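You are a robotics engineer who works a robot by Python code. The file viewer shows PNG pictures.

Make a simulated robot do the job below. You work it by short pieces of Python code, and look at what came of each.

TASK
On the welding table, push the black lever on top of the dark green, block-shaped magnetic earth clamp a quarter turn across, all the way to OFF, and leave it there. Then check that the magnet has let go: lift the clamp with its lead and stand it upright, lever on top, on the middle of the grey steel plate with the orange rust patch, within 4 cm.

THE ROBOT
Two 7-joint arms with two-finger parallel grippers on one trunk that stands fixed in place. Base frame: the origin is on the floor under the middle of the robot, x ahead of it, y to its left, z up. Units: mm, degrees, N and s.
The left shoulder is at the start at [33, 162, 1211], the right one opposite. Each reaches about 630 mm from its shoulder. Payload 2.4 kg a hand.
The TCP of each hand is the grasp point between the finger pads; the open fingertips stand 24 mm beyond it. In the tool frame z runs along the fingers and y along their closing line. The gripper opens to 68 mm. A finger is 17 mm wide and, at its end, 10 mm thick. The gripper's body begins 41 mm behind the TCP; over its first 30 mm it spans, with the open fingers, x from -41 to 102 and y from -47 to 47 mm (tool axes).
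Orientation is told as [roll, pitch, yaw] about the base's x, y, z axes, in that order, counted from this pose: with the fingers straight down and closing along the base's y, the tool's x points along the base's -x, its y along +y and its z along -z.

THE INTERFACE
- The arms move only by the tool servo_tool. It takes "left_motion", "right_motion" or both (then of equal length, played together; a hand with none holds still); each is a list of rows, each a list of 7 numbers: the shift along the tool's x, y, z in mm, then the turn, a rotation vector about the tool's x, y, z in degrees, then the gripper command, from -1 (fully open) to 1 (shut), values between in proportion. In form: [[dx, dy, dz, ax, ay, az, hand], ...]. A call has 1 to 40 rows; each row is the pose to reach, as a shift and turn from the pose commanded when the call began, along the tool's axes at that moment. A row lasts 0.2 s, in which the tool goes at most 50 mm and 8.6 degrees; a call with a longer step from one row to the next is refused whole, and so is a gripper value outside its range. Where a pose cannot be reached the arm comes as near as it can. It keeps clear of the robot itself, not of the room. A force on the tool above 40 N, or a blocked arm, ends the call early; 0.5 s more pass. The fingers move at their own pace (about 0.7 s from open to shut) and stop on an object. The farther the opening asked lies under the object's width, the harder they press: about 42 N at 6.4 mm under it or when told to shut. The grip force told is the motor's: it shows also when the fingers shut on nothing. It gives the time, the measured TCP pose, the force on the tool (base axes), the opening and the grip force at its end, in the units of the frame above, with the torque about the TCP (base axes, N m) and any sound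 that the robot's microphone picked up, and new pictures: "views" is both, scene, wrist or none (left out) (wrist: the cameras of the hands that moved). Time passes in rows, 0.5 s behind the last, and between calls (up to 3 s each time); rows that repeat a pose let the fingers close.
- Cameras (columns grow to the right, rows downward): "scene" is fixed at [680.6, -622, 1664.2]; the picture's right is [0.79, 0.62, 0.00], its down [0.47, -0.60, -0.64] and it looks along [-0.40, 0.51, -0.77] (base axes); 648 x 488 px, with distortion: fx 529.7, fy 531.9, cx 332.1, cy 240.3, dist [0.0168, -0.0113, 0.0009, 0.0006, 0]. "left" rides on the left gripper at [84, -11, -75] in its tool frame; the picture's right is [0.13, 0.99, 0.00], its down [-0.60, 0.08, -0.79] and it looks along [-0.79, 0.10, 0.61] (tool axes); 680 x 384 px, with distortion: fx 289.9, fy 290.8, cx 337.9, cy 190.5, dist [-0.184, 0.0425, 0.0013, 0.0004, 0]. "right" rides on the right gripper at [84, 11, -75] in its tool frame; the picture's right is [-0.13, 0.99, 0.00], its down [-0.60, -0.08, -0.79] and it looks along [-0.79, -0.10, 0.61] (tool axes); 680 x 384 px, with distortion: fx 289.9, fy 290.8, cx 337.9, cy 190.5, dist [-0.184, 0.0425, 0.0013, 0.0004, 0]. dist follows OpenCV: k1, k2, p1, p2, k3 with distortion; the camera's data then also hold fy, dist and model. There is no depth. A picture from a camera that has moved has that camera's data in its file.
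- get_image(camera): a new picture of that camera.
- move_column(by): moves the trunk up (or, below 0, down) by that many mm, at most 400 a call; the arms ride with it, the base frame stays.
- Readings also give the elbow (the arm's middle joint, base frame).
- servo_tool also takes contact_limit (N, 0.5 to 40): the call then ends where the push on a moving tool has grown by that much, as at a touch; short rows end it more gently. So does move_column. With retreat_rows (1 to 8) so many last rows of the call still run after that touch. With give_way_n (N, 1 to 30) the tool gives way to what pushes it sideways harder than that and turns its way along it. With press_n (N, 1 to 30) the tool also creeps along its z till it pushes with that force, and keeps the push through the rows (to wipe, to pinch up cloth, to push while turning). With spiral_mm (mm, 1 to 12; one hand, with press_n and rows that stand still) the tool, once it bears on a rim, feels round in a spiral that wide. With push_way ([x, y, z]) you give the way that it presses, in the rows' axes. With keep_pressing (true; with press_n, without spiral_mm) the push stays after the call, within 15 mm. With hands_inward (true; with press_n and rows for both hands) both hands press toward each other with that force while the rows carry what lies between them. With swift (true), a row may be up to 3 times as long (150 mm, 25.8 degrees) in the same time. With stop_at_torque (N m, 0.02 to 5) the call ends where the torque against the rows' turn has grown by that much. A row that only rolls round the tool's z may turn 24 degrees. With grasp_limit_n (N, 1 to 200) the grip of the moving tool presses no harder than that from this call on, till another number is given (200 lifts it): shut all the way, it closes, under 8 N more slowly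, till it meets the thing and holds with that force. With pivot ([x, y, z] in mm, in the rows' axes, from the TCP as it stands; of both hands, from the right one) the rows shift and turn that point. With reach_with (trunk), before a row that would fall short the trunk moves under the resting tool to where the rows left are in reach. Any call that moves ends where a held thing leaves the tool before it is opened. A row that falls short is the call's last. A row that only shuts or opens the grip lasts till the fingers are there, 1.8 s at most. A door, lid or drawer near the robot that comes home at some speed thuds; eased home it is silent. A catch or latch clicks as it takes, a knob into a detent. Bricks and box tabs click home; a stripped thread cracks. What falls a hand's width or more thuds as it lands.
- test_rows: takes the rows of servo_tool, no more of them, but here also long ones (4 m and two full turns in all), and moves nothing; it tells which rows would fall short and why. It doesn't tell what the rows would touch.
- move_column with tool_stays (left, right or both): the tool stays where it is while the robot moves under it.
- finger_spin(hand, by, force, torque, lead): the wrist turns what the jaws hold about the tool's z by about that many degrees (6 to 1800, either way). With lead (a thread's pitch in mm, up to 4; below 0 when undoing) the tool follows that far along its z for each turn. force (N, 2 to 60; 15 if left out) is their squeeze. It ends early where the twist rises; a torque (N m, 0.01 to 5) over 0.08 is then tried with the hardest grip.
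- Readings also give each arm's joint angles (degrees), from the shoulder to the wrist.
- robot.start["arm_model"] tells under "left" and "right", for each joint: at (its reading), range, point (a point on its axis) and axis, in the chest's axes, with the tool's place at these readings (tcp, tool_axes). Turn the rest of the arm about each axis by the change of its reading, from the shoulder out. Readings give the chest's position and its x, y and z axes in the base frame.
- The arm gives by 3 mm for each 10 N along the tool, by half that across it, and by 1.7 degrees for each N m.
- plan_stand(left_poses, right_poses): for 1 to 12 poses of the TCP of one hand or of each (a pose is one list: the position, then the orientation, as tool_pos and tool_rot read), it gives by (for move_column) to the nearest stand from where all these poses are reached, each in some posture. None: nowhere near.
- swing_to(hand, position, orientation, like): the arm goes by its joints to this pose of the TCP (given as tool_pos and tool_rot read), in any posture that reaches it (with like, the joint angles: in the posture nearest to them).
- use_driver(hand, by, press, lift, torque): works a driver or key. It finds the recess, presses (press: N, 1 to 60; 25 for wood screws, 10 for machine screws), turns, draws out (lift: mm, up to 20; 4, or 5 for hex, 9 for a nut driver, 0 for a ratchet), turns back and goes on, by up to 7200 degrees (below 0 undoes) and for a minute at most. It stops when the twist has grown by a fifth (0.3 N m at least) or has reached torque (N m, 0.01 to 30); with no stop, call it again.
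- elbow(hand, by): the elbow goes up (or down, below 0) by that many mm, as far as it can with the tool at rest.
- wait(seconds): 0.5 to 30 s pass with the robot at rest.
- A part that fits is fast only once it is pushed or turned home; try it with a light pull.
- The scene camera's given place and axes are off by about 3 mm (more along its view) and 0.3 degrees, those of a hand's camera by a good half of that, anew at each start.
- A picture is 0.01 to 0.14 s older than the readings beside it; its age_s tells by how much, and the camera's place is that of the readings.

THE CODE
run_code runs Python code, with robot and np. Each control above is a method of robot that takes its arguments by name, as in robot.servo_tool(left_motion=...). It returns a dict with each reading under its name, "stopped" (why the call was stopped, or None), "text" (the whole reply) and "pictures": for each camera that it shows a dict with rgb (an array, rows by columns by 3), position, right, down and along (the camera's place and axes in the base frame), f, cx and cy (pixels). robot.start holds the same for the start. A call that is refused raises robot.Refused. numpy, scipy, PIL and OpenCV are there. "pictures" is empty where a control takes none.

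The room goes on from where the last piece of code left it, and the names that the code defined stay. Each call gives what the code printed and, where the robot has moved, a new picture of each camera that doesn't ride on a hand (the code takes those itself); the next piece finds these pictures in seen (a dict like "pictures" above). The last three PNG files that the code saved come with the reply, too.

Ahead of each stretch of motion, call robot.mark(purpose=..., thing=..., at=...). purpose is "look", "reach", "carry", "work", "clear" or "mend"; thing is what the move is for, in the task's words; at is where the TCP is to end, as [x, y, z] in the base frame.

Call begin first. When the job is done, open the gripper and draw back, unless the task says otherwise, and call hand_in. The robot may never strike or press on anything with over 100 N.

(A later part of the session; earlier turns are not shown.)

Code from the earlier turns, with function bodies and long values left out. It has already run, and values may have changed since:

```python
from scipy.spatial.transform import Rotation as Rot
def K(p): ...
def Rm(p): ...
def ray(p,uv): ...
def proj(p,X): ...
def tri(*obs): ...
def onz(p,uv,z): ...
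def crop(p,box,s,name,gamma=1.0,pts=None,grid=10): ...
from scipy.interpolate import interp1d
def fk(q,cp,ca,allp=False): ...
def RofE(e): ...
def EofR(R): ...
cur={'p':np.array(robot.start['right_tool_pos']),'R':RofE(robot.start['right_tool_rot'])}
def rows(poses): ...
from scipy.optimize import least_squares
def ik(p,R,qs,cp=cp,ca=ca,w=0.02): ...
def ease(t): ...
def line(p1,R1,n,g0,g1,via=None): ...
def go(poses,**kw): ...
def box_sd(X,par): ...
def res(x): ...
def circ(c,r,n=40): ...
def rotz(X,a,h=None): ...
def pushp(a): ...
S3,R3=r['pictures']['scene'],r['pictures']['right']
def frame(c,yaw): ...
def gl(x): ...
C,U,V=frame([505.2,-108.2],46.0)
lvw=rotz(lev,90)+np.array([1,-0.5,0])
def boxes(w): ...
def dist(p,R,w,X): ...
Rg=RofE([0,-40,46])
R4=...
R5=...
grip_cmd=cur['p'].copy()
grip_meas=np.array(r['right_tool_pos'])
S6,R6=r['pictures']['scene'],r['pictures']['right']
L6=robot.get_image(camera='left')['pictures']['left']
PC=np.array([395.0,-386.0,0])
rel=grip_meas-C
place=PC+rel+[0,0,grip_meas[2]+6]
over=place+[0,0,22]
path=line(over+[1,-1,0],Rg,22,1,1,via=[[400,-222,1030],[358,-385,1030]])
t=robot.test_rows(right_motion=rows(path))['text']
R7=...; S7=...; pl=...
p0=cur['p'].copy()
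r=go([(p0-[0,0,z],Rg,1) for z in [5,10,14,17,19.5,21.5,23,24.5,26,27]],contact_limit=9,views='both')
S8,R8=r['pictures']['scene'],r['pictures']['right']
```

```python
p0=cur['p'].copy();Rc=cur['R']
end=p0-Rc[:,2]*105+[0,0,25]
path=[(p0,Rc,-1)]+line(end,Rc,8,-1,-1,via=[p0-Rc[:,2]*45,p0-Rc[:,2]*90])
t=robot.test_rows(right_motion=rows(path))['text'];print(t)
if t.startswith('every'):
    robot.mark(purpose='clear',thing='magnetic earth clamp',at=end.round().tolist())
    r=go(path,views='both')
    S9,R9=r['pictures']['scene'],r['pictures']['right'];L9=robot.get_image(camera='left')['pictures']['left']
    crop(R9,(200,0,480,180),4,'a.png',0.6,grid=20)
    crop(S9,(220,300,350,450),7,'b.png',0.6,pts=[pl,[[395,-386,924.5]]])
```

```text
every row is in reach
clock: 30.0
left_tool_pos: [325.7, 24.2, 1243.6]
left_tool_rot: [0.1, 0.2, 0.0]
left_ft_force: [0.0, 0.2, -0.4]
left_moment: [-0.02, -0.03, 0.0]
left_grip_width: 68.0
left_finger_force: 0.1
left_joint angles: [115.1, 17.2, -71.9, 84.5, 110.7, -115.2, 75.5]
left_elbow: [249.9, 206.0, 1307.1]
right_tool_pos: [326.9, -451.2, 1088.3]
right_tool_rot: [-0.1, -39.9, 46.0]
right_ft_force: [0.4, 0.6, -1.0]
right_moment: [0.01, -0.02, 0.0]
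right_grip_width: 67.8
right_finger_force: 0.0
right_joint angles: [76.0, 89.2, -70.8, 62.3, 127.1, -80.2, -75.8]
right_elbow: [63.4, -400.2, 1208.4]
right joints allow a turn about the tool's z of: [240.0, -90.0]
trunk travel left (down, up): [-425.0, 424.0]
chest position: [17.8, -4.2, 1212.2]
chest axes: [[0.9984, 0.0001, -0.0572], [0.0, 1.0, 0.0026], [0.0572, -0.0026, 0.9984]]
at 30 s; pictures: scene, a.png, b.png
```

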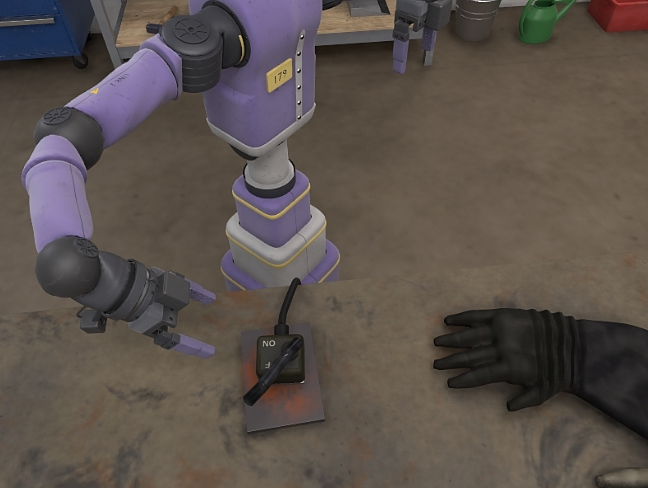

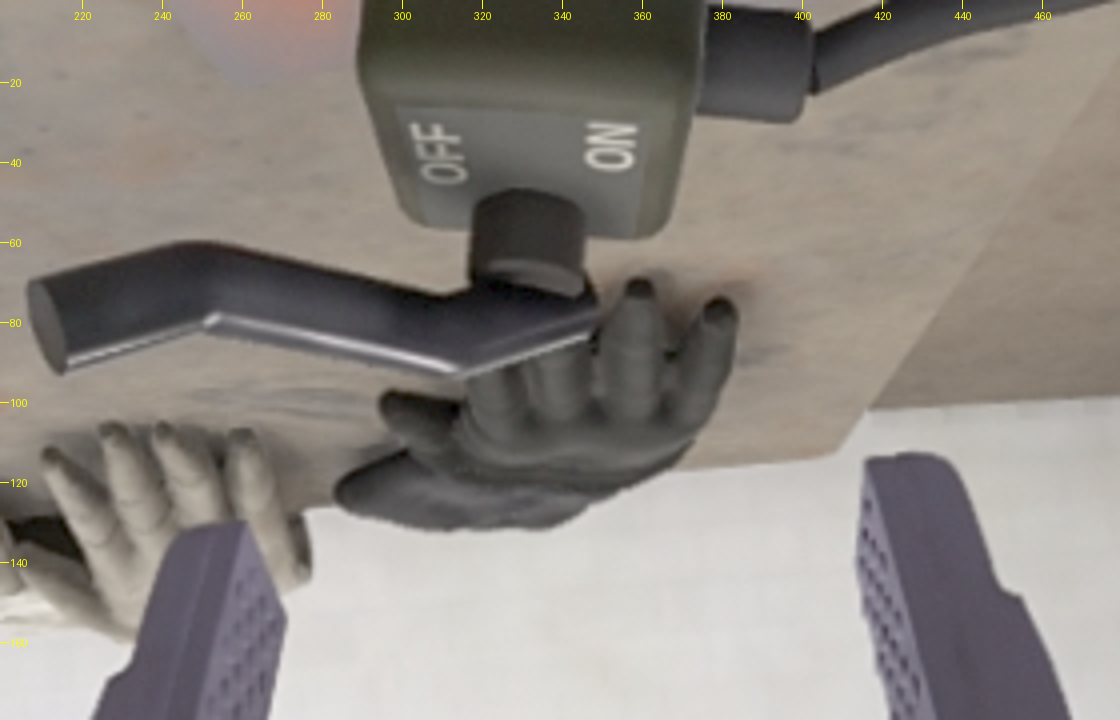

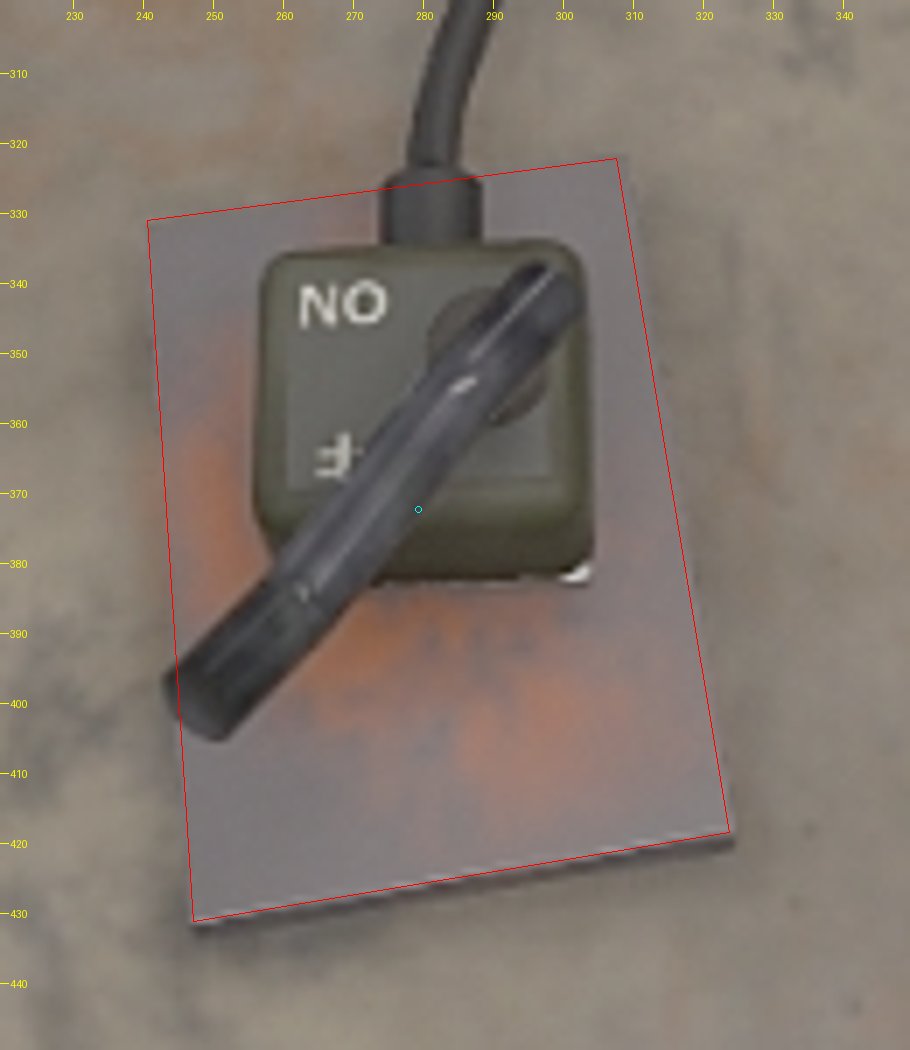

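```python
S9=robot.get_image(camera='scene')['pictures']['scene'];R9=robot.get_image(camera='right')['pictures']['right'];L9=robot.get_image(camera='left')['pictures']['left']
# model in clamp frame, z from its foot
H=56.5
def loc(X): X=np.array(X)-C; return np.array([X@U,X@V,X[2]-918.5])
mO=loc(onz(R3,(457,52.5),975));mN=loc(onz(R3,(448.5,40.5),975));mF=loc(onz(R3,(391,79),975));print(mO,mN,mF,loc(lvw[0]))
M={'a':[-25,-21.1,H],'b':[-25,21.1,H],'c':[25,21.1,H],'d':[25,-21.1,H],'O':mO,'N':mN,'tip':loc(lvw[0])}
def pose(obs,x0):
    def f(x):
        R=Rot.from_euler('xyz',x[3:],degrees=True).as_matrix()
        return np.concatenate([proj(p,R@np.array(M[k])+x[:3])[0]-uv for p,k,uv in obs])
    s=least_squares(f,x0);print(s.x.round(1),s.fun.round(1));return s.x
x9=pose([(R9,'a',(298,25.7)),(R9,'b',(363,26.5)),(R9,'c',(359,56)),(R9,'d',(306,54)),(R9,'O',(352,38.7)),(S9,'a',(260,369.7)),(S9,'d',(297.7,367.7)),(S9,'O',(271,342.7)),(S9,'N',(264.3,343.2))],[395,-386,930,0,0,45])
R_=Rot.from_euler('xyz',x9[3:],degrees=True).as_matrix();print(proj(R9,R_@M['tip']+x9[:3]),proj(S9,R_@M['tip']+x9[:3]))
crop(L9,(0,0,120,90),9,'a.png',0.6)
crop(R9,(0,0,680,384),2,'b.png',0.6,grid=20)
crop(S9,(220,260,350,440),6,'c.png',0.6)
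```

```text
[-10.77249886  14.89809613  56.5       ] [-19.33089001  14.83531905  56.5       ] [-16.90942159 -16.60727134  56.5       ] [-33.87238998 -72.7468982  102.3       ]
[ 392.8 -380.4  930.8    7.6    1.5   41.1] [ 1.1 -0.  -1.3  1.4 -1.2  0.3  1.5  0.3 -0.2 -1.9  0.2 -1.1 -1.5 -0.5 -0.2  0.8  0.5  0.6]
[[214.37044564  86.46919804]] [[249.19722164 396.66133717]]
at 30 s; pictures: a.png, b.png, c.png
```

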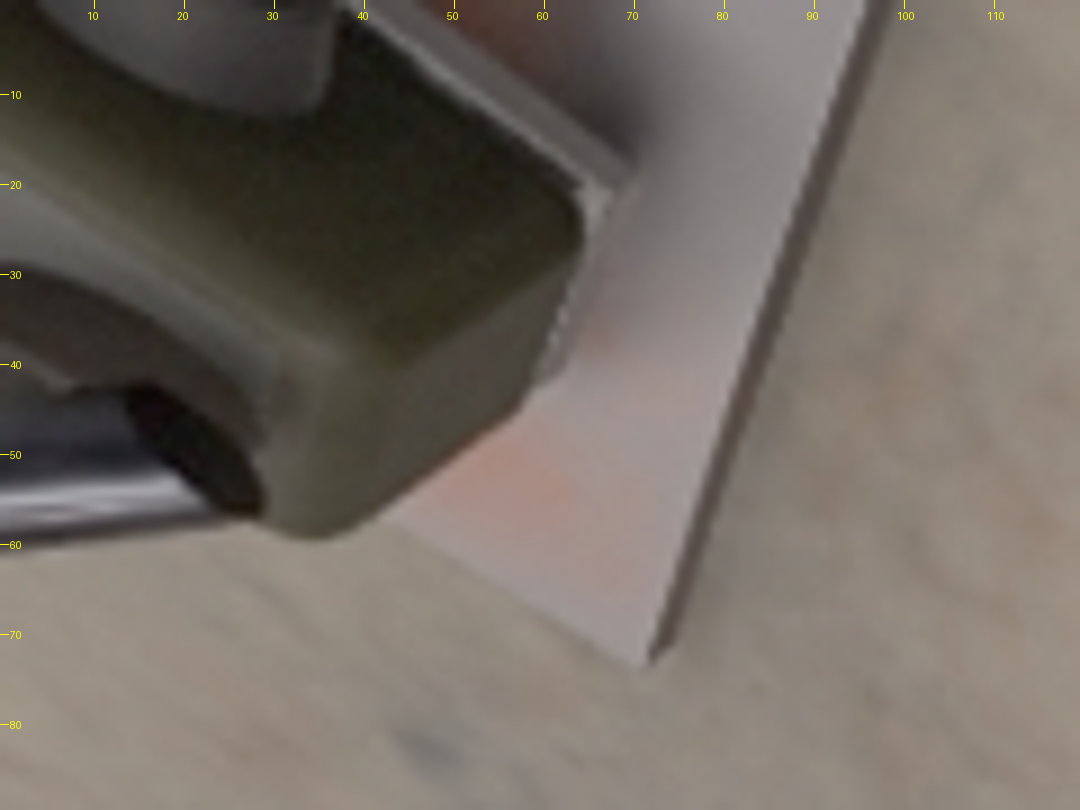

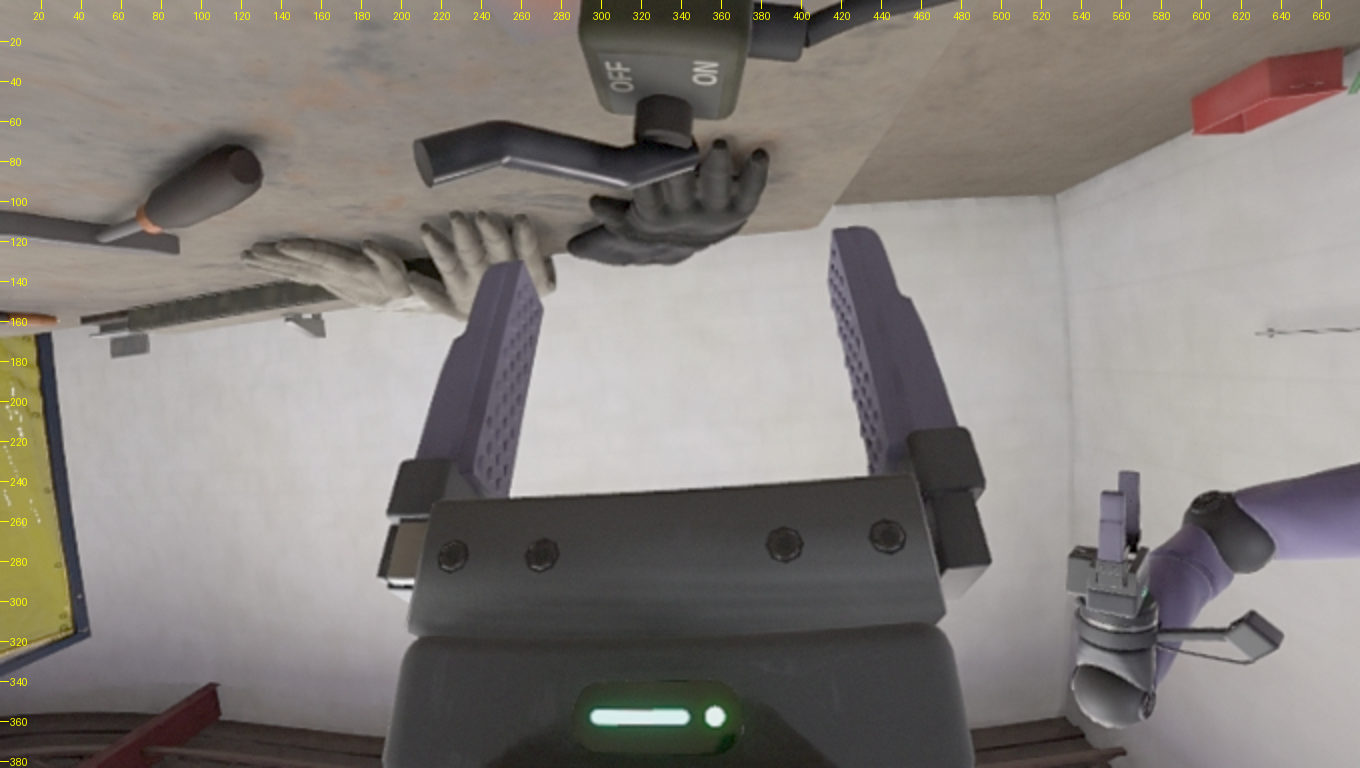

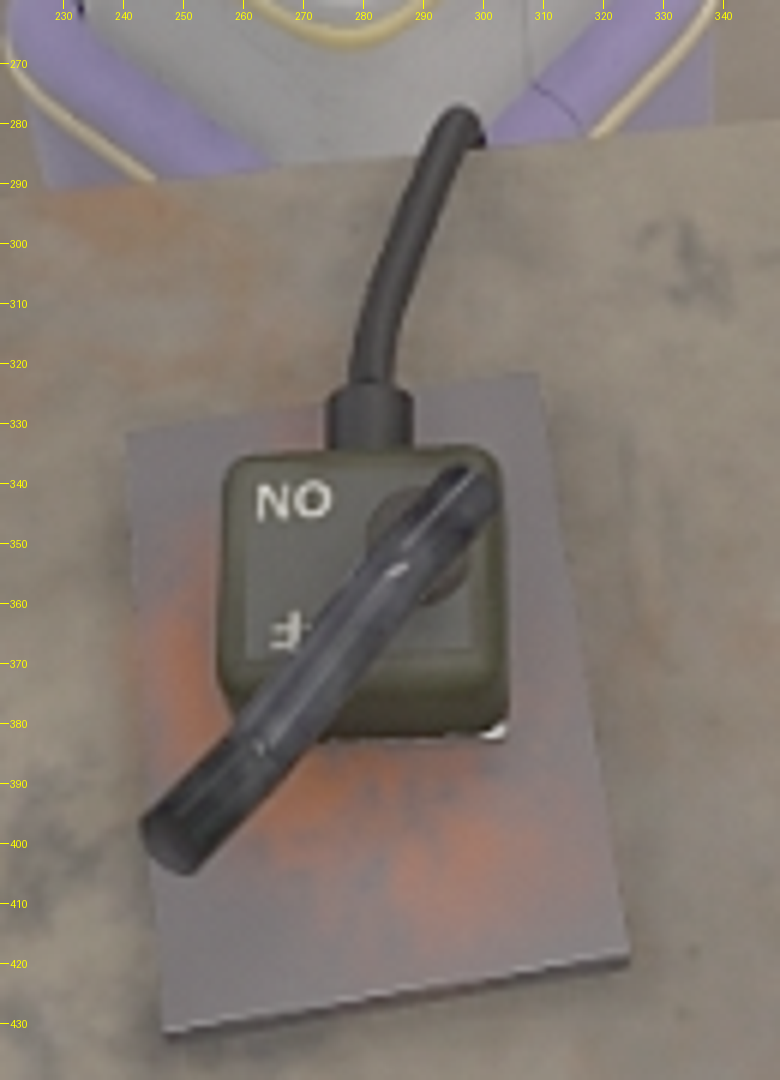

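```python
def curve(pa,la,pb,lb):
    f=interp1d(np.arange(len(lb)),np.array(lb,float),axis=0);out=[]
    for uv in la:
        e,t=min((np.abs(np.array(tri((pa,uv),(pb,tuple(f(t))))[1])).sum(),t) for t in np.linspace(0,len(lb)-1,150))
        out.append(np.r_[tri((pa,uv),(pb,tuple(f(t))))[0],e])
    return np.array(out)
def uvz(X,c): return np.c_[(X[:,:3]-c)@U,(X[:,:3]-c)@V,X[:,2:]].round(1)
c7=np.array([374.2,-405.2,0])-rel
k7=curve(R7,[(449,104),(465,88),(485,70),(510,55),(540,43),(565,34),(578,26)],S7,[(275.5,324),(275.5,315),(278,307),(284,297),(291,286),(296,281),(300,280)])
k8=curve(R8,[(449,104),(465,88),(485,75),(510,65),(540,60),(565,59),(580,55)],S8,[(276,330),(276.5,320),(279.5,310),(284,300),(290,288),(296,279.5),(300,279)])
print(uvz(k7,c7));print(uvz(k8,c7))
# free-hanging shape, in the plane u=0
def onplane(p,uv,c,n):
    o,d=ray(p,uv);return o+d*((c-o)@n)/(d@n)
k5=np.array([onplane(R5,uv,C,U) for uv in [(448,104),(460,92),(473,76),(482,58),(484,40),(483,20),(480,2)]]);print(uvz(k5,C))
print('edge',uvz(np.array([onz(S9,uv,918.5) for uv in [(250,289),(340,279.7)]]),c7))
print('plate',uvz(np.array(pl[:4]),c7))
crop(R8,(400,0,640,140),5,'a.png',0.6);crop(R7,(400,0,640,140),5,'b.png',0.6)
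```

```text
[[  3.5  57.1 973.7   0. ]
 [  3.6  66.3 966.1   0.1]
 [  3.8  78.2 957.4   0. ]
 [  6.9  94.8 948.7   0.4]
 [ 17.2 120.8 938.1   0. ]
 [ 29.7 147.6 927.3   0.4]
 [ 40.7 166.8 917.2   0. ]]
[[  2.8  56.8 954.3   0.4]
 [  3.1  66.2 946.7   0.2]
 [  3.7  78.1 940.3   0.2]
 [  7.4  94.7 934.4   0.1]
 [ 16.1 118.7 929.1   0.2]
 [ 27.5 143.9 924.8   0. ]
 [ 37.6 163.4 918.8   0.1]]
[[  0.   53.9 943.9]
 [  0.   60.7 938.3]
 [  0.   68.4 930.5]
 [ -0.   74.4 921.3]
 [  0.   77.  911.7]
 [ -0.   78.4 900.6]
 [  0.   78.5 890.2]]
edge [[-37.1 161.6 918.5]
 [117.8 159.5 918.5]]
plate [[-54.7  78.4 924.5]
 [ 52.8  79.8 924.5]
 [ 58.3 -79.8 924.5]
 [-50.  -82.6 924.5]]
at 30 s; pictures: a.png, b.png
```

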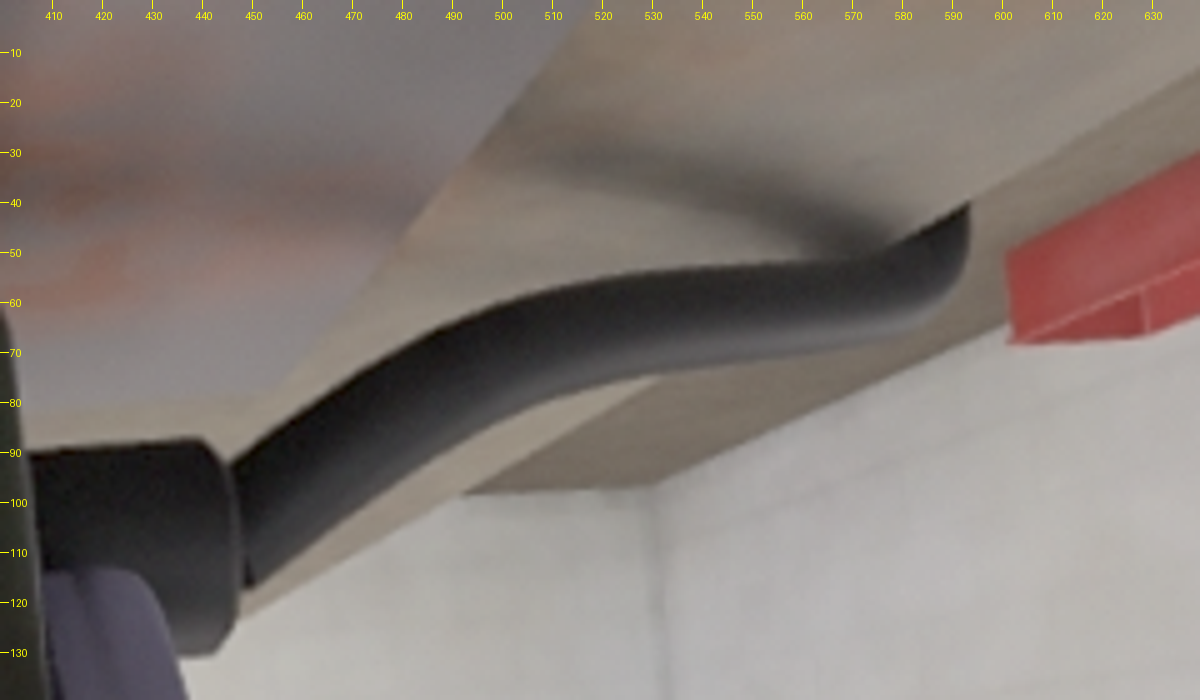

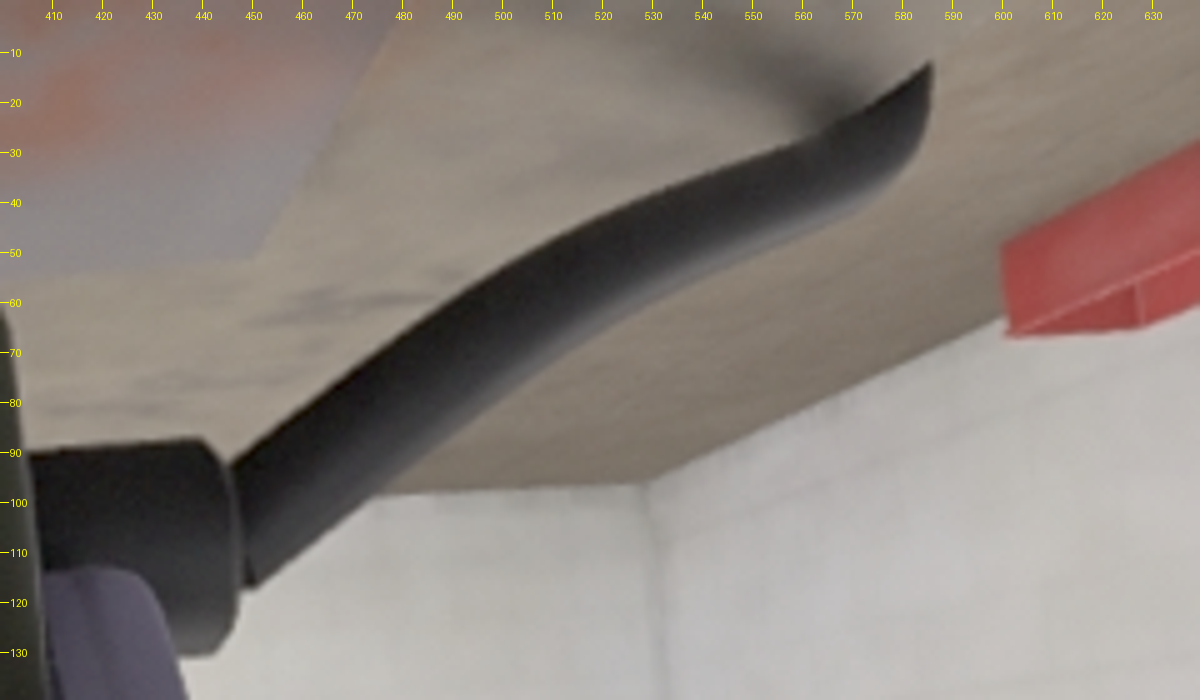

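```python
# in-hand relation from the first grip
Rgm=RofE([0.2,-39.9,46.0]);Rcl=Rot.from_euler('z',46.2,degrees=True).as_matrix();foot=np.array([505.0,-108.2,918.5])
rel_p=Rcl.T@(grip_meas-foot);rel_R=Rcl.T@Rgm
# model points straight from the views in which the clamp's pose was known
def incl(p,fp,Rc):
    q=dict(p);q['position']=Rc.T@(p['position']-fp)
    for k in ('right','down','along'): q[k]=Rc.T@p[k]
    return q
R8t=RofE([0.8,-40.5,45.4]);Rc8=R8t@rel_R.T;f8=np.array([374.1,-404.4,982.8])-Rc8@rel_p
print(f8,Rot.from_matrix(Rc8).as_euler('xyz',degrees=True))
s8=incl(S8,f8,Rc8)
for k,uv in (('O',(268.5,342.7)),('N',(261.7,343.4)),('tip',(249.6,392))): print(k,proj(s8,M[k])[0]-uv)
print(tri((incl(R5,foot,Rcl),(180,287)),(incl(R4,foot,Rcl),(202,214)),(s8,(249.6-1,392))))
M['tip']=tri((incl(R5,foot,Rcl),(180,287)),(incl(R4,foot,Rcl),(202,214)),(s8,(249.6-1,392)))[0]
so=np.mean([proj(s8,M[k])[0]-uv for k,uv in (('O',(268.5,342.7)),('N',(261.7,343.4)))],0);print(so)
x9=pose([(R9,'a',(298,25.7)),(R9,'b',(363,26.5)),(R9,'c',(359,56)),(R9,'d',(306,54)),(R9,'O',(352,38.7)),(R9,'tip',(210.8,81)),(S9,'a',so+(260,369.7)),(S9,'d',so+(297.7,367.7)),(S9,'O',so+(272.3,342.7)),(S9,'N',so+(265.2,343.2)),(S9,'tip',so+(248,400.5))],[395,-386,930,0,0,45])
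```

```text
[ 393.5582309  -384.85694912  928.28223764] [ 0.45416268 -0.6031214  45.98489159]
O [-1.29581149  1.08802543]
N [-0.45409794  1.2033823 ]
tip [-0.23556558 -1.61454391]
(array([-35.2, -72.5,  98. ]), [array([0.1, 0. ]), array([-0.7, -0.1]), array([ 0.1, -0.3])])
[-0.87495471  1.14570386]
[ 391.8 -381.4  931.5    8.3    1.7   41.6] [-0.4 -0.  -2.5  1.8 -1.7  0.5  0.8  0.1 -1.2 -1.6  1.4 -1.7  0.3 -1.8 -1.3 -1.4 -1.5 -0.  -0.5 -0.2  1.1 -3. ]
at 30 s; pictures: none, as the robot has not moved
```

```python
def toolfor(f,e):
    Rc=Rot.from_euler('xyz',e,degrees=True).as_matrix();return np.array(f)+Rc@rel_p,Rc@rel_R
cur['p']=np.array(r['right_tool_pos']);cur['R']=RofE(r['right_tool_rot'])
pg2,Rg2=toolfor([392,-381.4,931.8],[8.6,0.5,41.6]);pre2=pg2-Rg2[:,2]*38
print(pg2,EofR(Rg2))
path=line(pre2,Rg2,6,-1,-1,via=[pg2-Rg2[:,2]*80])
pe,Re=toolfor([405,-383,928],[0,0,-18])
t=robot.test_rows(right_motion=rows(path+[(pg2,Rg2,-1),(pe+[0,0,10],Re,1),(pe,Re,1),(pe-Re[:,2]*100+[0,0,25],Re,-1)]))['text'];print(t)
if t.startswith('every'):
    robot.mark(purpose='mend',thing='magnetic earth clamp',at=pg2.round().tolist())
    r=go(path,views='both')
    S10,R10=r['pictures']['scene'],r['pictures']['right']
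    def wire(x):
        Rc=Rot.from_euler('xyz',x[3:],degrees=True).as_matrix()
        rc=lambda a,b,z:[Rc@[a*i,b*j,z]+x[:3] for i,j in [(1,1),(1,-1),(-1,-1),(-1,1),(1,1)]]
        return [rc(25,21.1,H),rc(32,27,0),[Rc@M['tip']+x[:3]]]
    crop(R10,(180,0,520,260),3,'a.png',0.6,pts=wire(np.array([392,-381.4,931.8,8.6,0.5,41.6])),grid=20)
```

```text
[ 377.04849307 -404.5109277   986.34427066] [ 11.26539116 -38.83782618  34.33014451]
every row is in reach
clock: 31.6
left_tool_pos: [325.7, 24.2, 1243.7]
left_tool_rot: [0.1, 0.2, 0.0]
left_ft_force: [-0.5, 0.1, 0.1]
left_moment: [0.03, 0.01, -0.03]
left_grip_width: 68.0
left_finger_force: 0.0
left_joint angles: [115.2, 17.3, -71.8, 84.7, 110.7, -115.2, 75.6]
left_elbow: [246.0, 207.6, 1309.3]
right_tool_pos: [362.2, -427.0, 1013.2]
right_tool_rot: [11.5, -39.0, 34.4]
right_ft_force: [-0.5, 0.0, -0.5]
right_moment: [-0.02, -0.01, 0.01]
right_grip_width: 67.8
right_finger_force: 0.1
right_joint angles: [67.2, 76.3, -73.7, 50.8, 132.3, -74.5, -74.8]
right_elbow: [108.5, -388.1, 1183.7]
right joints allow a turn about the tool's z of: [250.0, -100.0]
trunk travel left (down, up): [-425.0, 424.0]
chest position: [18.3, -4.1, 1212.2]
chest axes: [[0.9983, 0.0001, -0.0577], [0.0, 1.0, 0.0025], [0.0577, -0.0025, 0.9983]]
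at 32 s; pictures: scene, a.png
```

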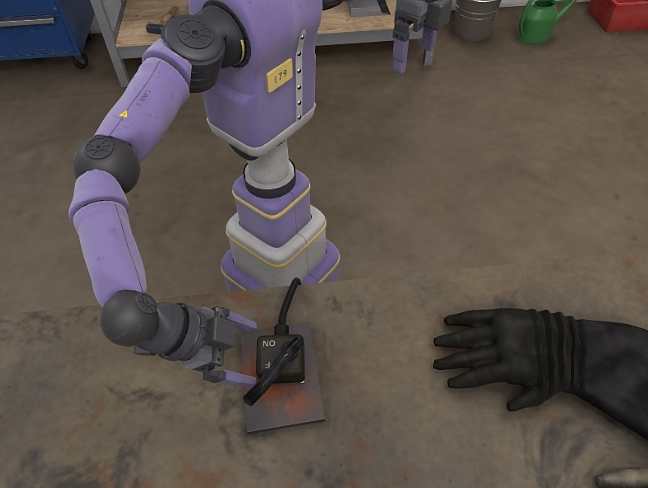

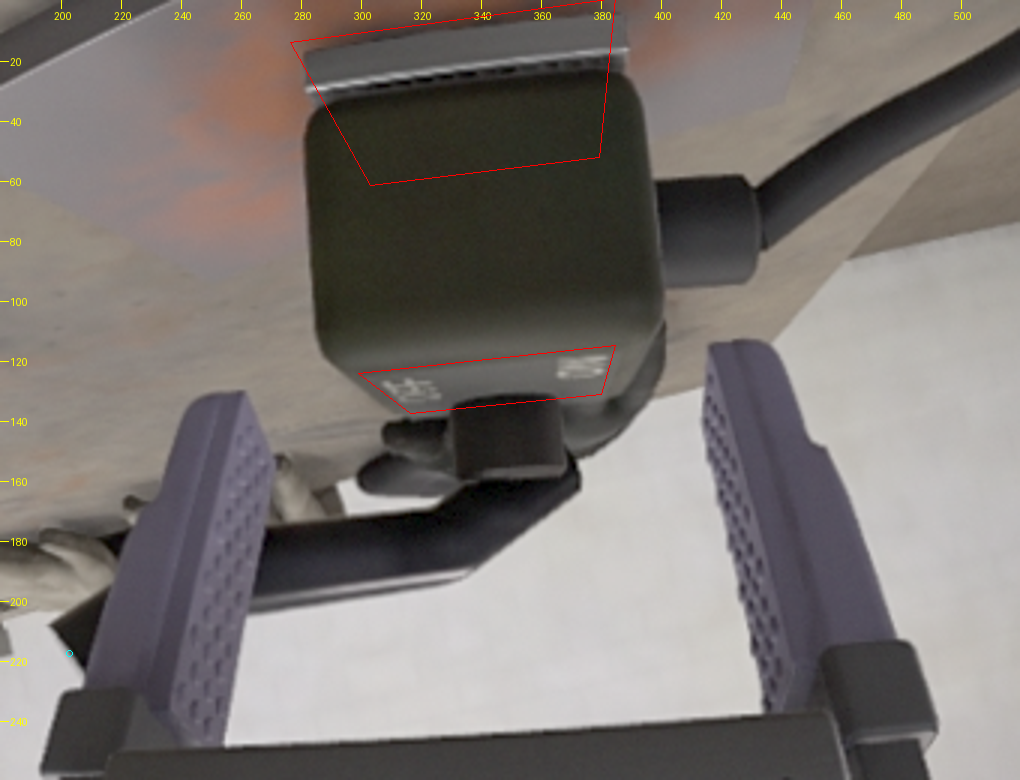

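```python
d1=Rg.T@(np.array([486,-126.7,973.5])-[470.9,-144.1,1001.7]);print(d1)
tgt=cur['p']+Rg2@(d1+[0,1.0,0])+[0,0,1.7]
robot.mark(purpose='mend',thing='magnetic earth clamp',at=tgt.round().tolist())
r=go(line(tgt,Rg2,5,-1,-1),contact_limit=3)
if not r['stopped']:
    r=go([(tgt,Rg2,1)],views='both')
    S11,R11=r['pictures']['scene'],r['pictures']['right']
    crop(R11,(140,0,560,300),3,'a.png',0.6,grid=20)
    crop(S11,(180,240,400,450),5,'b.png',0.6)
```

```text
[ 0.50310404  1.22502466 36.39033115]
clock: 33.4
left_tool_pos: [325.7, 24.2, 1243.6]
left_tool_rot: [0.1, 0.2, 0.0]
left_ft_force: [-1.1, 0.0, 0.3]
left_moment: [-0.01, 0.01, -0.01]
left_grip_width: 68.0
left_finger_force: 0.1
left_joint angles: [115.2, 17.2, -71.8, 84.7, 110.7, -115.2, 75.6]
left_elbow: [247.8, 209.1, 1310.2]
right_tool_pos: [374.2, -406.7, 988.7]
right_tool_rot: [11.4, -38.9, 34.5]
right_ft_force: [0.3, 0.3, -0.2]
right_moment: [-0.03, 0.0, -0.03]
right_grip_width: 67.8
right_finger_force: 0.0
right_joint angles: [63.5, 74.2, -73.9, 53.5, 133.1, -68.6, -74.0]
right_elbow: [112.2, -383.8, 1173.2]
right joints allow a turn about the tool's z of: [250.0, -100.0]
trunk travel left (down, up): [-425.0, 424.0]
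chest position: [18.3, -4.0, 1212.2]
chest axes: [[0.9983, 0.0001, -0.0576], [0.0, 1.0, 0.0024], [0.0576, -0.0024, 0.9983]]
clock: 34.5
left_tool_pos: [325.6, 24.3, 1243.7]
left_tool_rot: [0.1, 0.2, 0.0]
left_ft_force: [0.1, 0.7, -1.4]
left_mean force: [-0.21, 0.03, -0.26]
left_moment: [0.0, -0.01, 0.02]
left_grip_width: 68.0
left_finger_force: 0.0
left_joint angles: [115.2, 17.3, -71.8, 84.7, 110.7, -115.2, 75.6]
left_elbow: [246.3, 211.1, 1305.5]
right_tool_pos: [374.6, -406.2, 988.6]
right_tool_rot: [11.5, -38.9, 34.4]
right_ft_force: [-1.4, -0.2, -0.5]
right_mean force: [-0.25, -0.15, -0.33]
right_moment: [0.05, 0.03, 0.01]
right_grip_width: 59.9
right_finger_force: 42.2
right_joint angles: [63.6, 74.1, -73.8, 53.7, 132.9, -68.5, -73.8]
right_elbow: [116.5, -385.1, 1172.9]
right joints allow a turn about the tool's z of: [250.0, -100.0]
trunk travel left (down, up): [-425.0, 424.0]
chest position: [18.2, -4.2, 1212.2]
chest axes: [[0.9983, 0.0001, -0.0576], [0.0001, 1.0, 0.0026], [0.0576, -0.0026, 0.9983]]
at 35 s; pictures: scene, a.png, b.png
```

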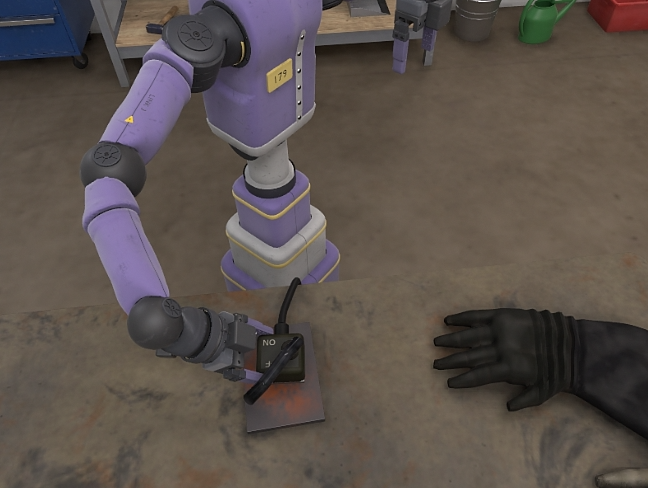

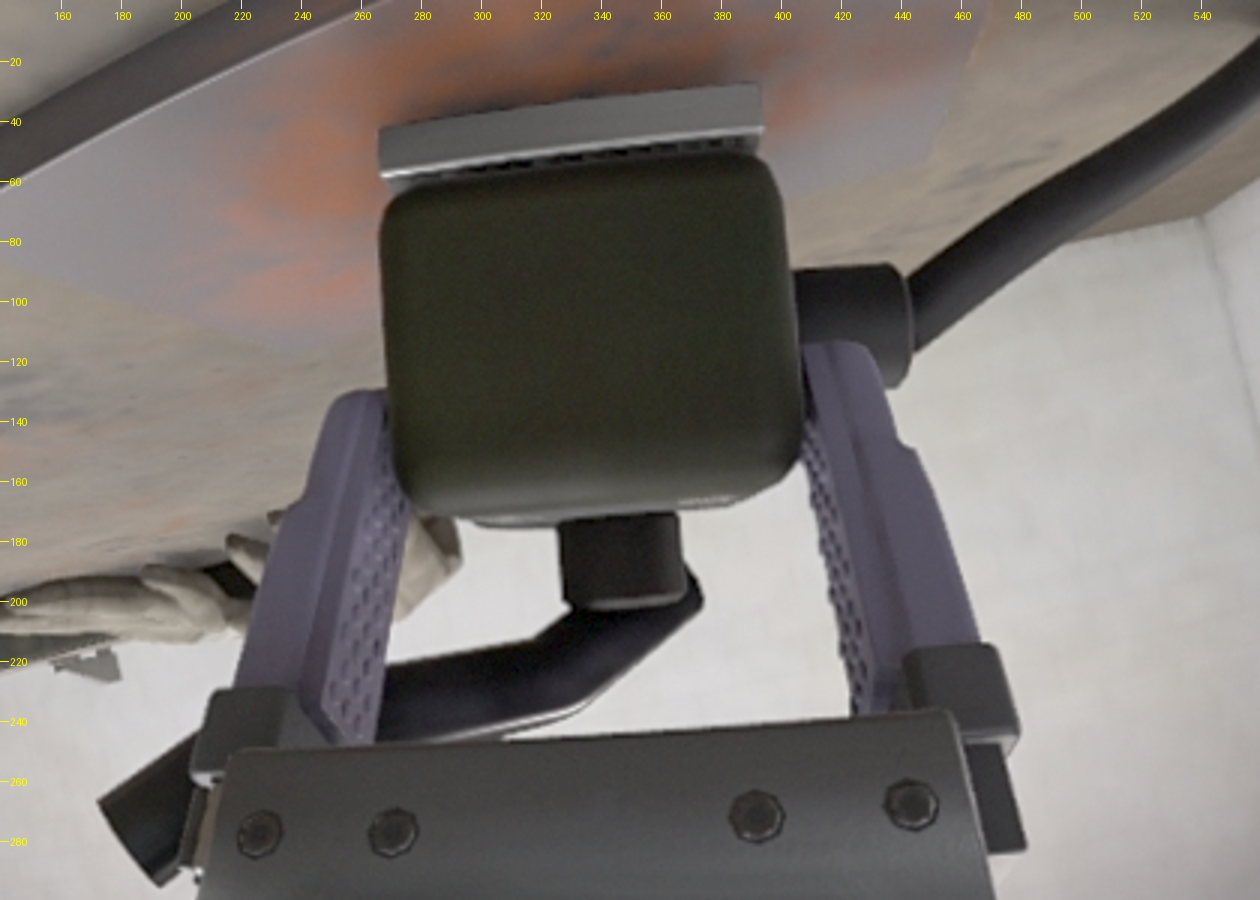

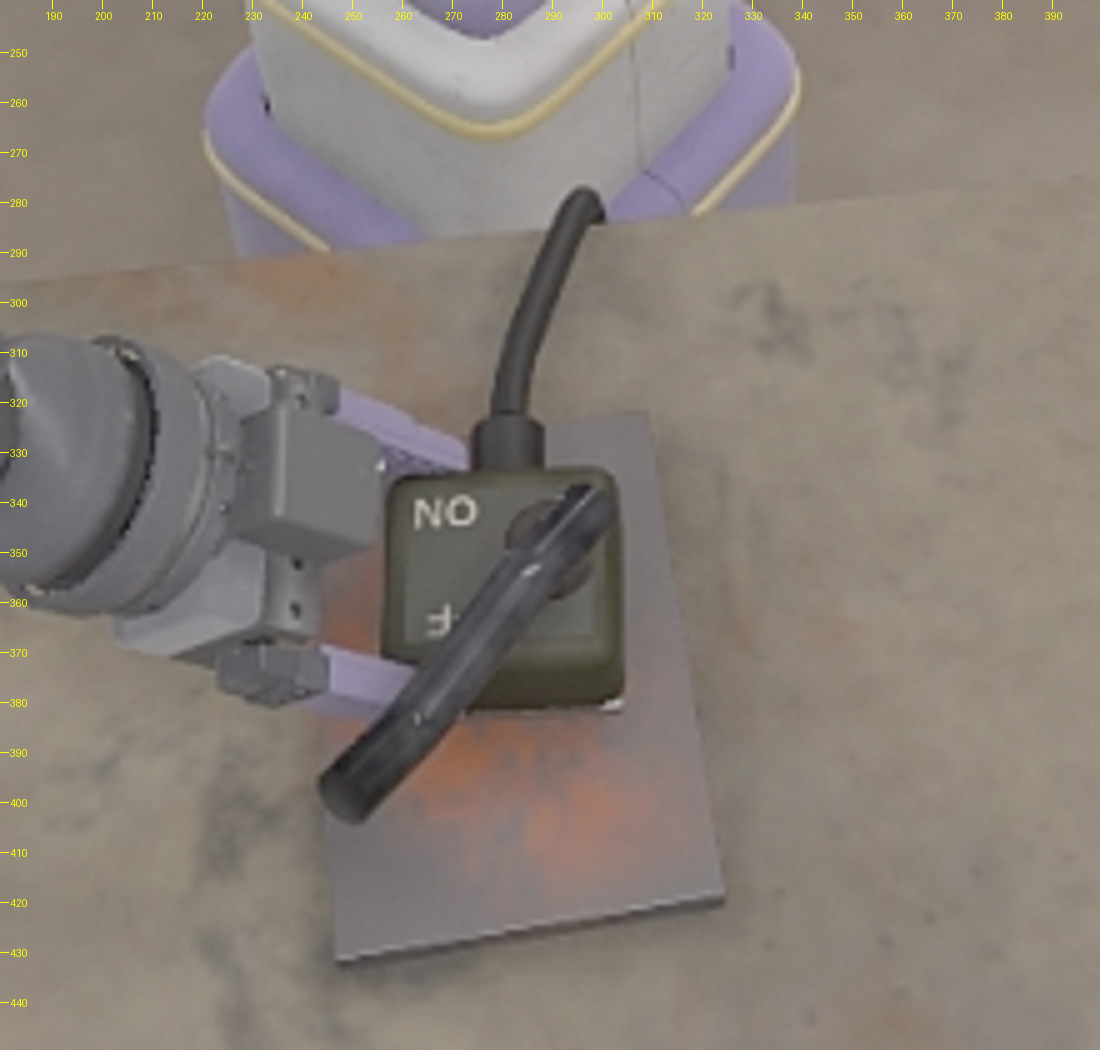

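```python
rel_p=rel_p+np.array([-4,0,1.0])
off=cur['p']-np.array(r['right_tool_pos'])
Rc=Rg2@rel_R.T;f0=np.array(r['right_tool_pos'])-Rc@rel_p;print(f0,off)
fe=PC+U*9-V*3+[0,0,928.2]
path=[]
N=20
for i in range(1,N+1):
    t=i/N;cl=lambda a,b:ease(min(1,max(0,(t-a)/(b-a))))
    f=f0+(fe-f0)*cl(0.1,0.75)-V*14*(cl(0.15,0.7)-cl(0.72,1))
    f[2]=f0[2]+(939-f0[2])*cl(0,0.2)+(931-939)*cl(0.72,1)
    e=[8.6*(1-cl(0.1,0.6)),0.5*(1-cl(0.1,0.6)),41.6+(-22-41.6)*cl(0.1,0.8)]
    p,R=toolfor(f,e);path.append((p+off,R,1))
path+=[path[-1]]*3
t=robot.test_rows(right_motion=rows(path))['text'];print(t)
if t.startswith('every'):
    robot.mark(purpose='mend',thing='magnetic earth clamp',at=path[-1][0].round().tolist())
    r=go(path,views='both',contact_limit=18)
    S12,R12=r['pictures']['scene'],r['pictures']['right'];L12=robot.get_image(camera='left')['pictures']['left']
    crop(R12,(0,0,680,384),2,'a.png',0.6,grid=20)
    crop(S12,(180,240,400,450),5,'b.png',0.6)
    crop(L12,(0,0,200,120),5,'c.png',0.6)
```

```text
[ 392.43685265 -380.32737496  933.03210447] [0.02891918 2.29836569 0.69699009]
every row is in reach
clock: 39.3
left_tool_pos: [325.4, 24.3, 1243.6]
left_tool_rot: [0.1, 0.2, 0.0]
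left_ft_force: [0.1, -0.2, -0.3]
left_mean force: [0.39, 0.15, -0.13]
left_moment: [0.02, 0.02, 0.01]
left_grip_width: 68.0
left_finger_force: 0.1
left_joint angles: [115.1, 17.2, -71.9, 84.4, 110.6, -115.2, 75.3]
left_elbow: [249.7, 206.0, 1307.9]
right_tool_pos: [376.4, -369.0, 990.8]
right_tool_rot: [0.2, -40.8, -21.9]
right_ft_force: [-1.5, -4.5, 5.0]
right_mean force: [-0.65, -3.36, 4.36]
right_moment: [-0.27, -0.31, 0.01]
right_grip_width: 59.8
right_finger_force: 41.5
right_joint angles: [58.1, 85.1, -75.6, 110.9, 39.5, -49.8, 69.4]
right_elbow: [74.3, -401.0, 1192.6]
right joints allow a turn about the tool's z of: [100.0, -240.0]
trunk travel left (down, up): [-425.0, 424.0]
chest position: [17.6, -3.0, 1213.1]
chest axes: [[0.9984, -0.0001, -0.0565], [0.0002, 1.0, 0.0024], [0.0565, -0.0024, 0.9984]]
at 39 s; pictures: scene, a.png, b.png, c.png
```

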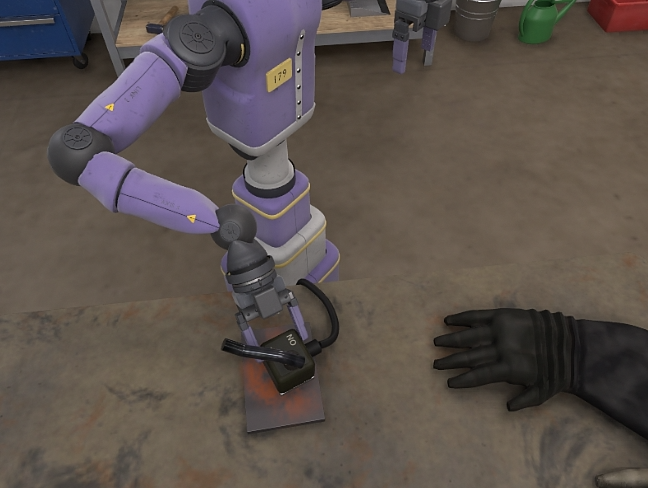

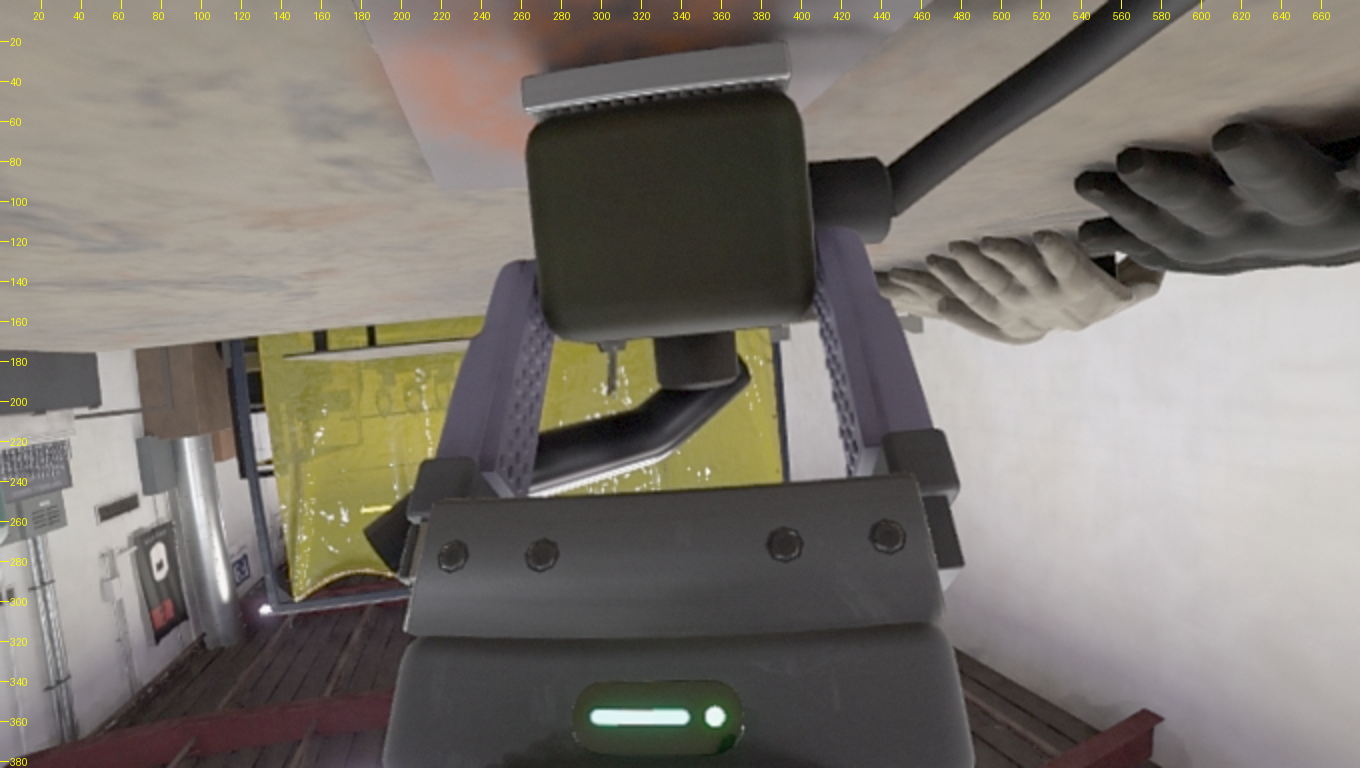

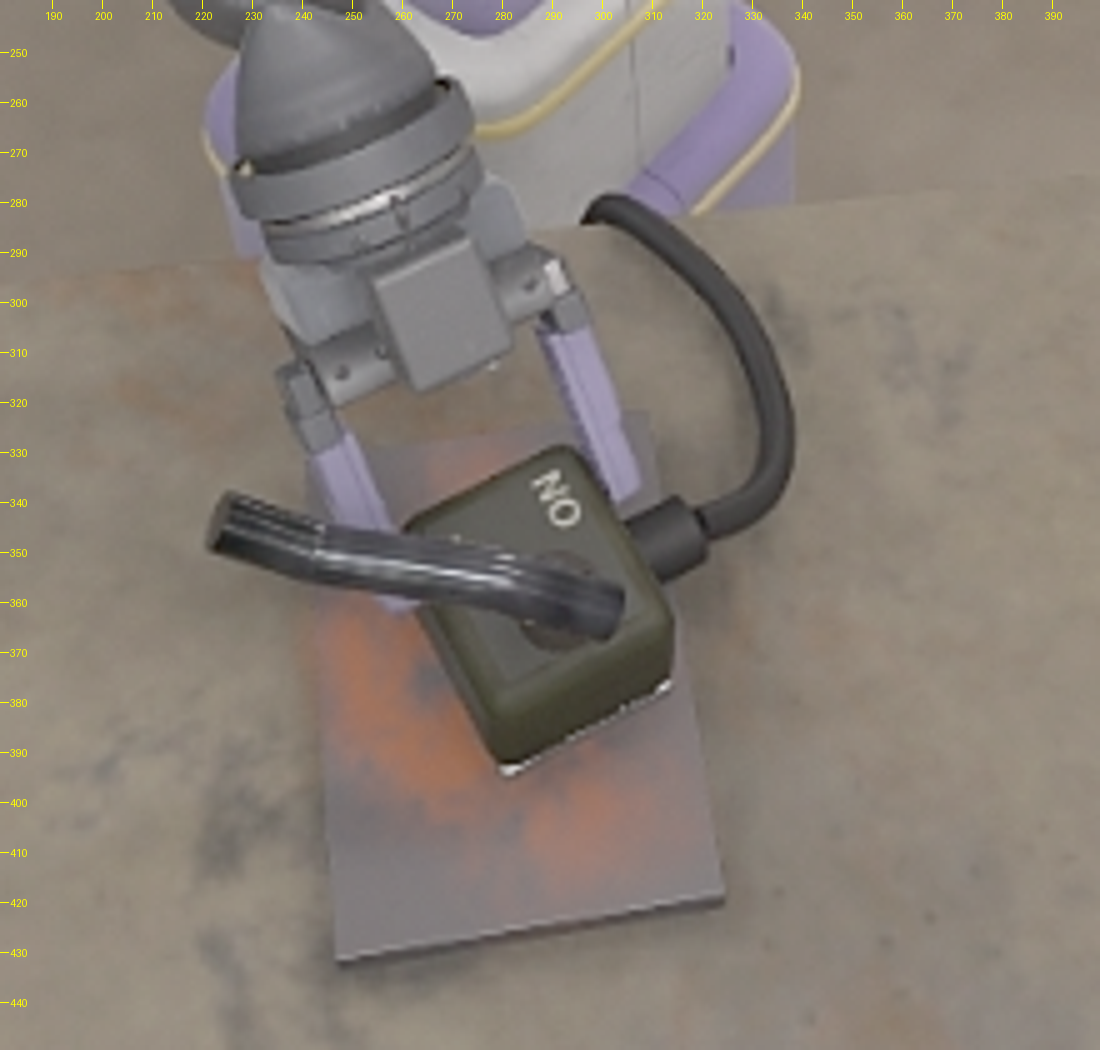

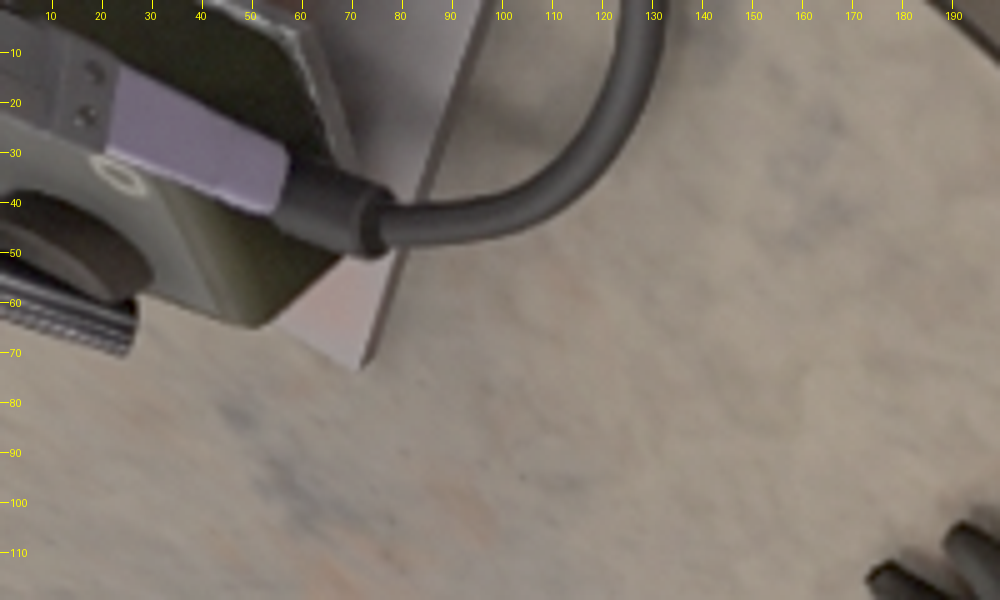

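```python
r5=incl(R5,foot,Rcl)
def onu(p,uv,u):
    o,d=ray(p,uv);return o+d*(u-o[0])/d[0]
for k,uv in (('f1',(261.3,43)),('f2',(393.3,26)),('f3',(262.3,59.5)),('f4',(395,42))): M[k]=onu(r5,uv,-32);print(k,M[k].round(1))
M['tail']=onu(r5,(375.5,201),28);M['hubtop']=onu(r5,(349,205.3),5)
M['g1']=np.array([32,M['f3'][1],M['f3'][2]]);M['g2']=np.array([32,M['f4'][1],M['f4'][2]])
x12=pose([(R12,'f1',(260.3,38.7)),(R12,'f2',(393,21)),(R12,'f3',(261.5,55)),(R12,'f4',(395,37)),(R12,'tail',(375,186.5)),(R12,'hubtop',(349,193.5)),(S12,'O',so+(292.5,341.7)),(S12,'N',so+(289.3,336.7)),(S12,'tip',so+(223.3,344)),(S12,'g1',so+(281,394)),(S12,'g2',so+(313.5,377))],[402,-380,933,0,10,-22])
print('before',pose([(R11,'f1',(265.3,41.7)),(R11,'f2',(391.7,27)),(R11,'f3',(266,57.5)),(R11,'f4',(393.3,42)),(R11,'tail',(373.3,198.5)),(R11,'hubtop',(347,202)),(S11,'O',so+(272.3,341.5)),(S11,'N',so+(265.2,342)),(S11,'tip',so+(248.5,399))],[392,-380,933,8,0,42]))
crop(R12,(160,0,500,300),3,'a.png',0.6,pts=wire(x12),grid=20)
crop(S12,(210,300,350,420),7,'b.png',0.6,pts=wire(x12))
```

```text
f1 [-32.  -26.6  -0.7]
f2 [-32.   26.8  -0.2]
f3 [-32.  -26.5   6.6]
f4 [-32.   26.7   6.6]
[ 402.7 -380.4  933.     0.1    4.8  -21.1] [ 0.5 -0.2  0.  -0.4  0.9  0.5 -0.4  0.3  0.2  0.1  0.7 -0.5 -1.9  0.4 -1.5  0.6 -0.1  0.  -1.1  0.3 -1.3 -0.5]
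[ 392.6 -377.5  933.7    9.8   -1.    41.8] [ 0.1 -0.1 -0.1  0.3  0.  -0.3 -0.3  0.4 -0.1  0.3 -0.  -0.8 -1.3  0.  -0.2 -0.   0.4 -0.9]
before [ 392.5807058  -377.5122843   933.67488517    9.7603161    -0.9734249    41.82858333]
at 39 s; pictures: a.png, b.png
```

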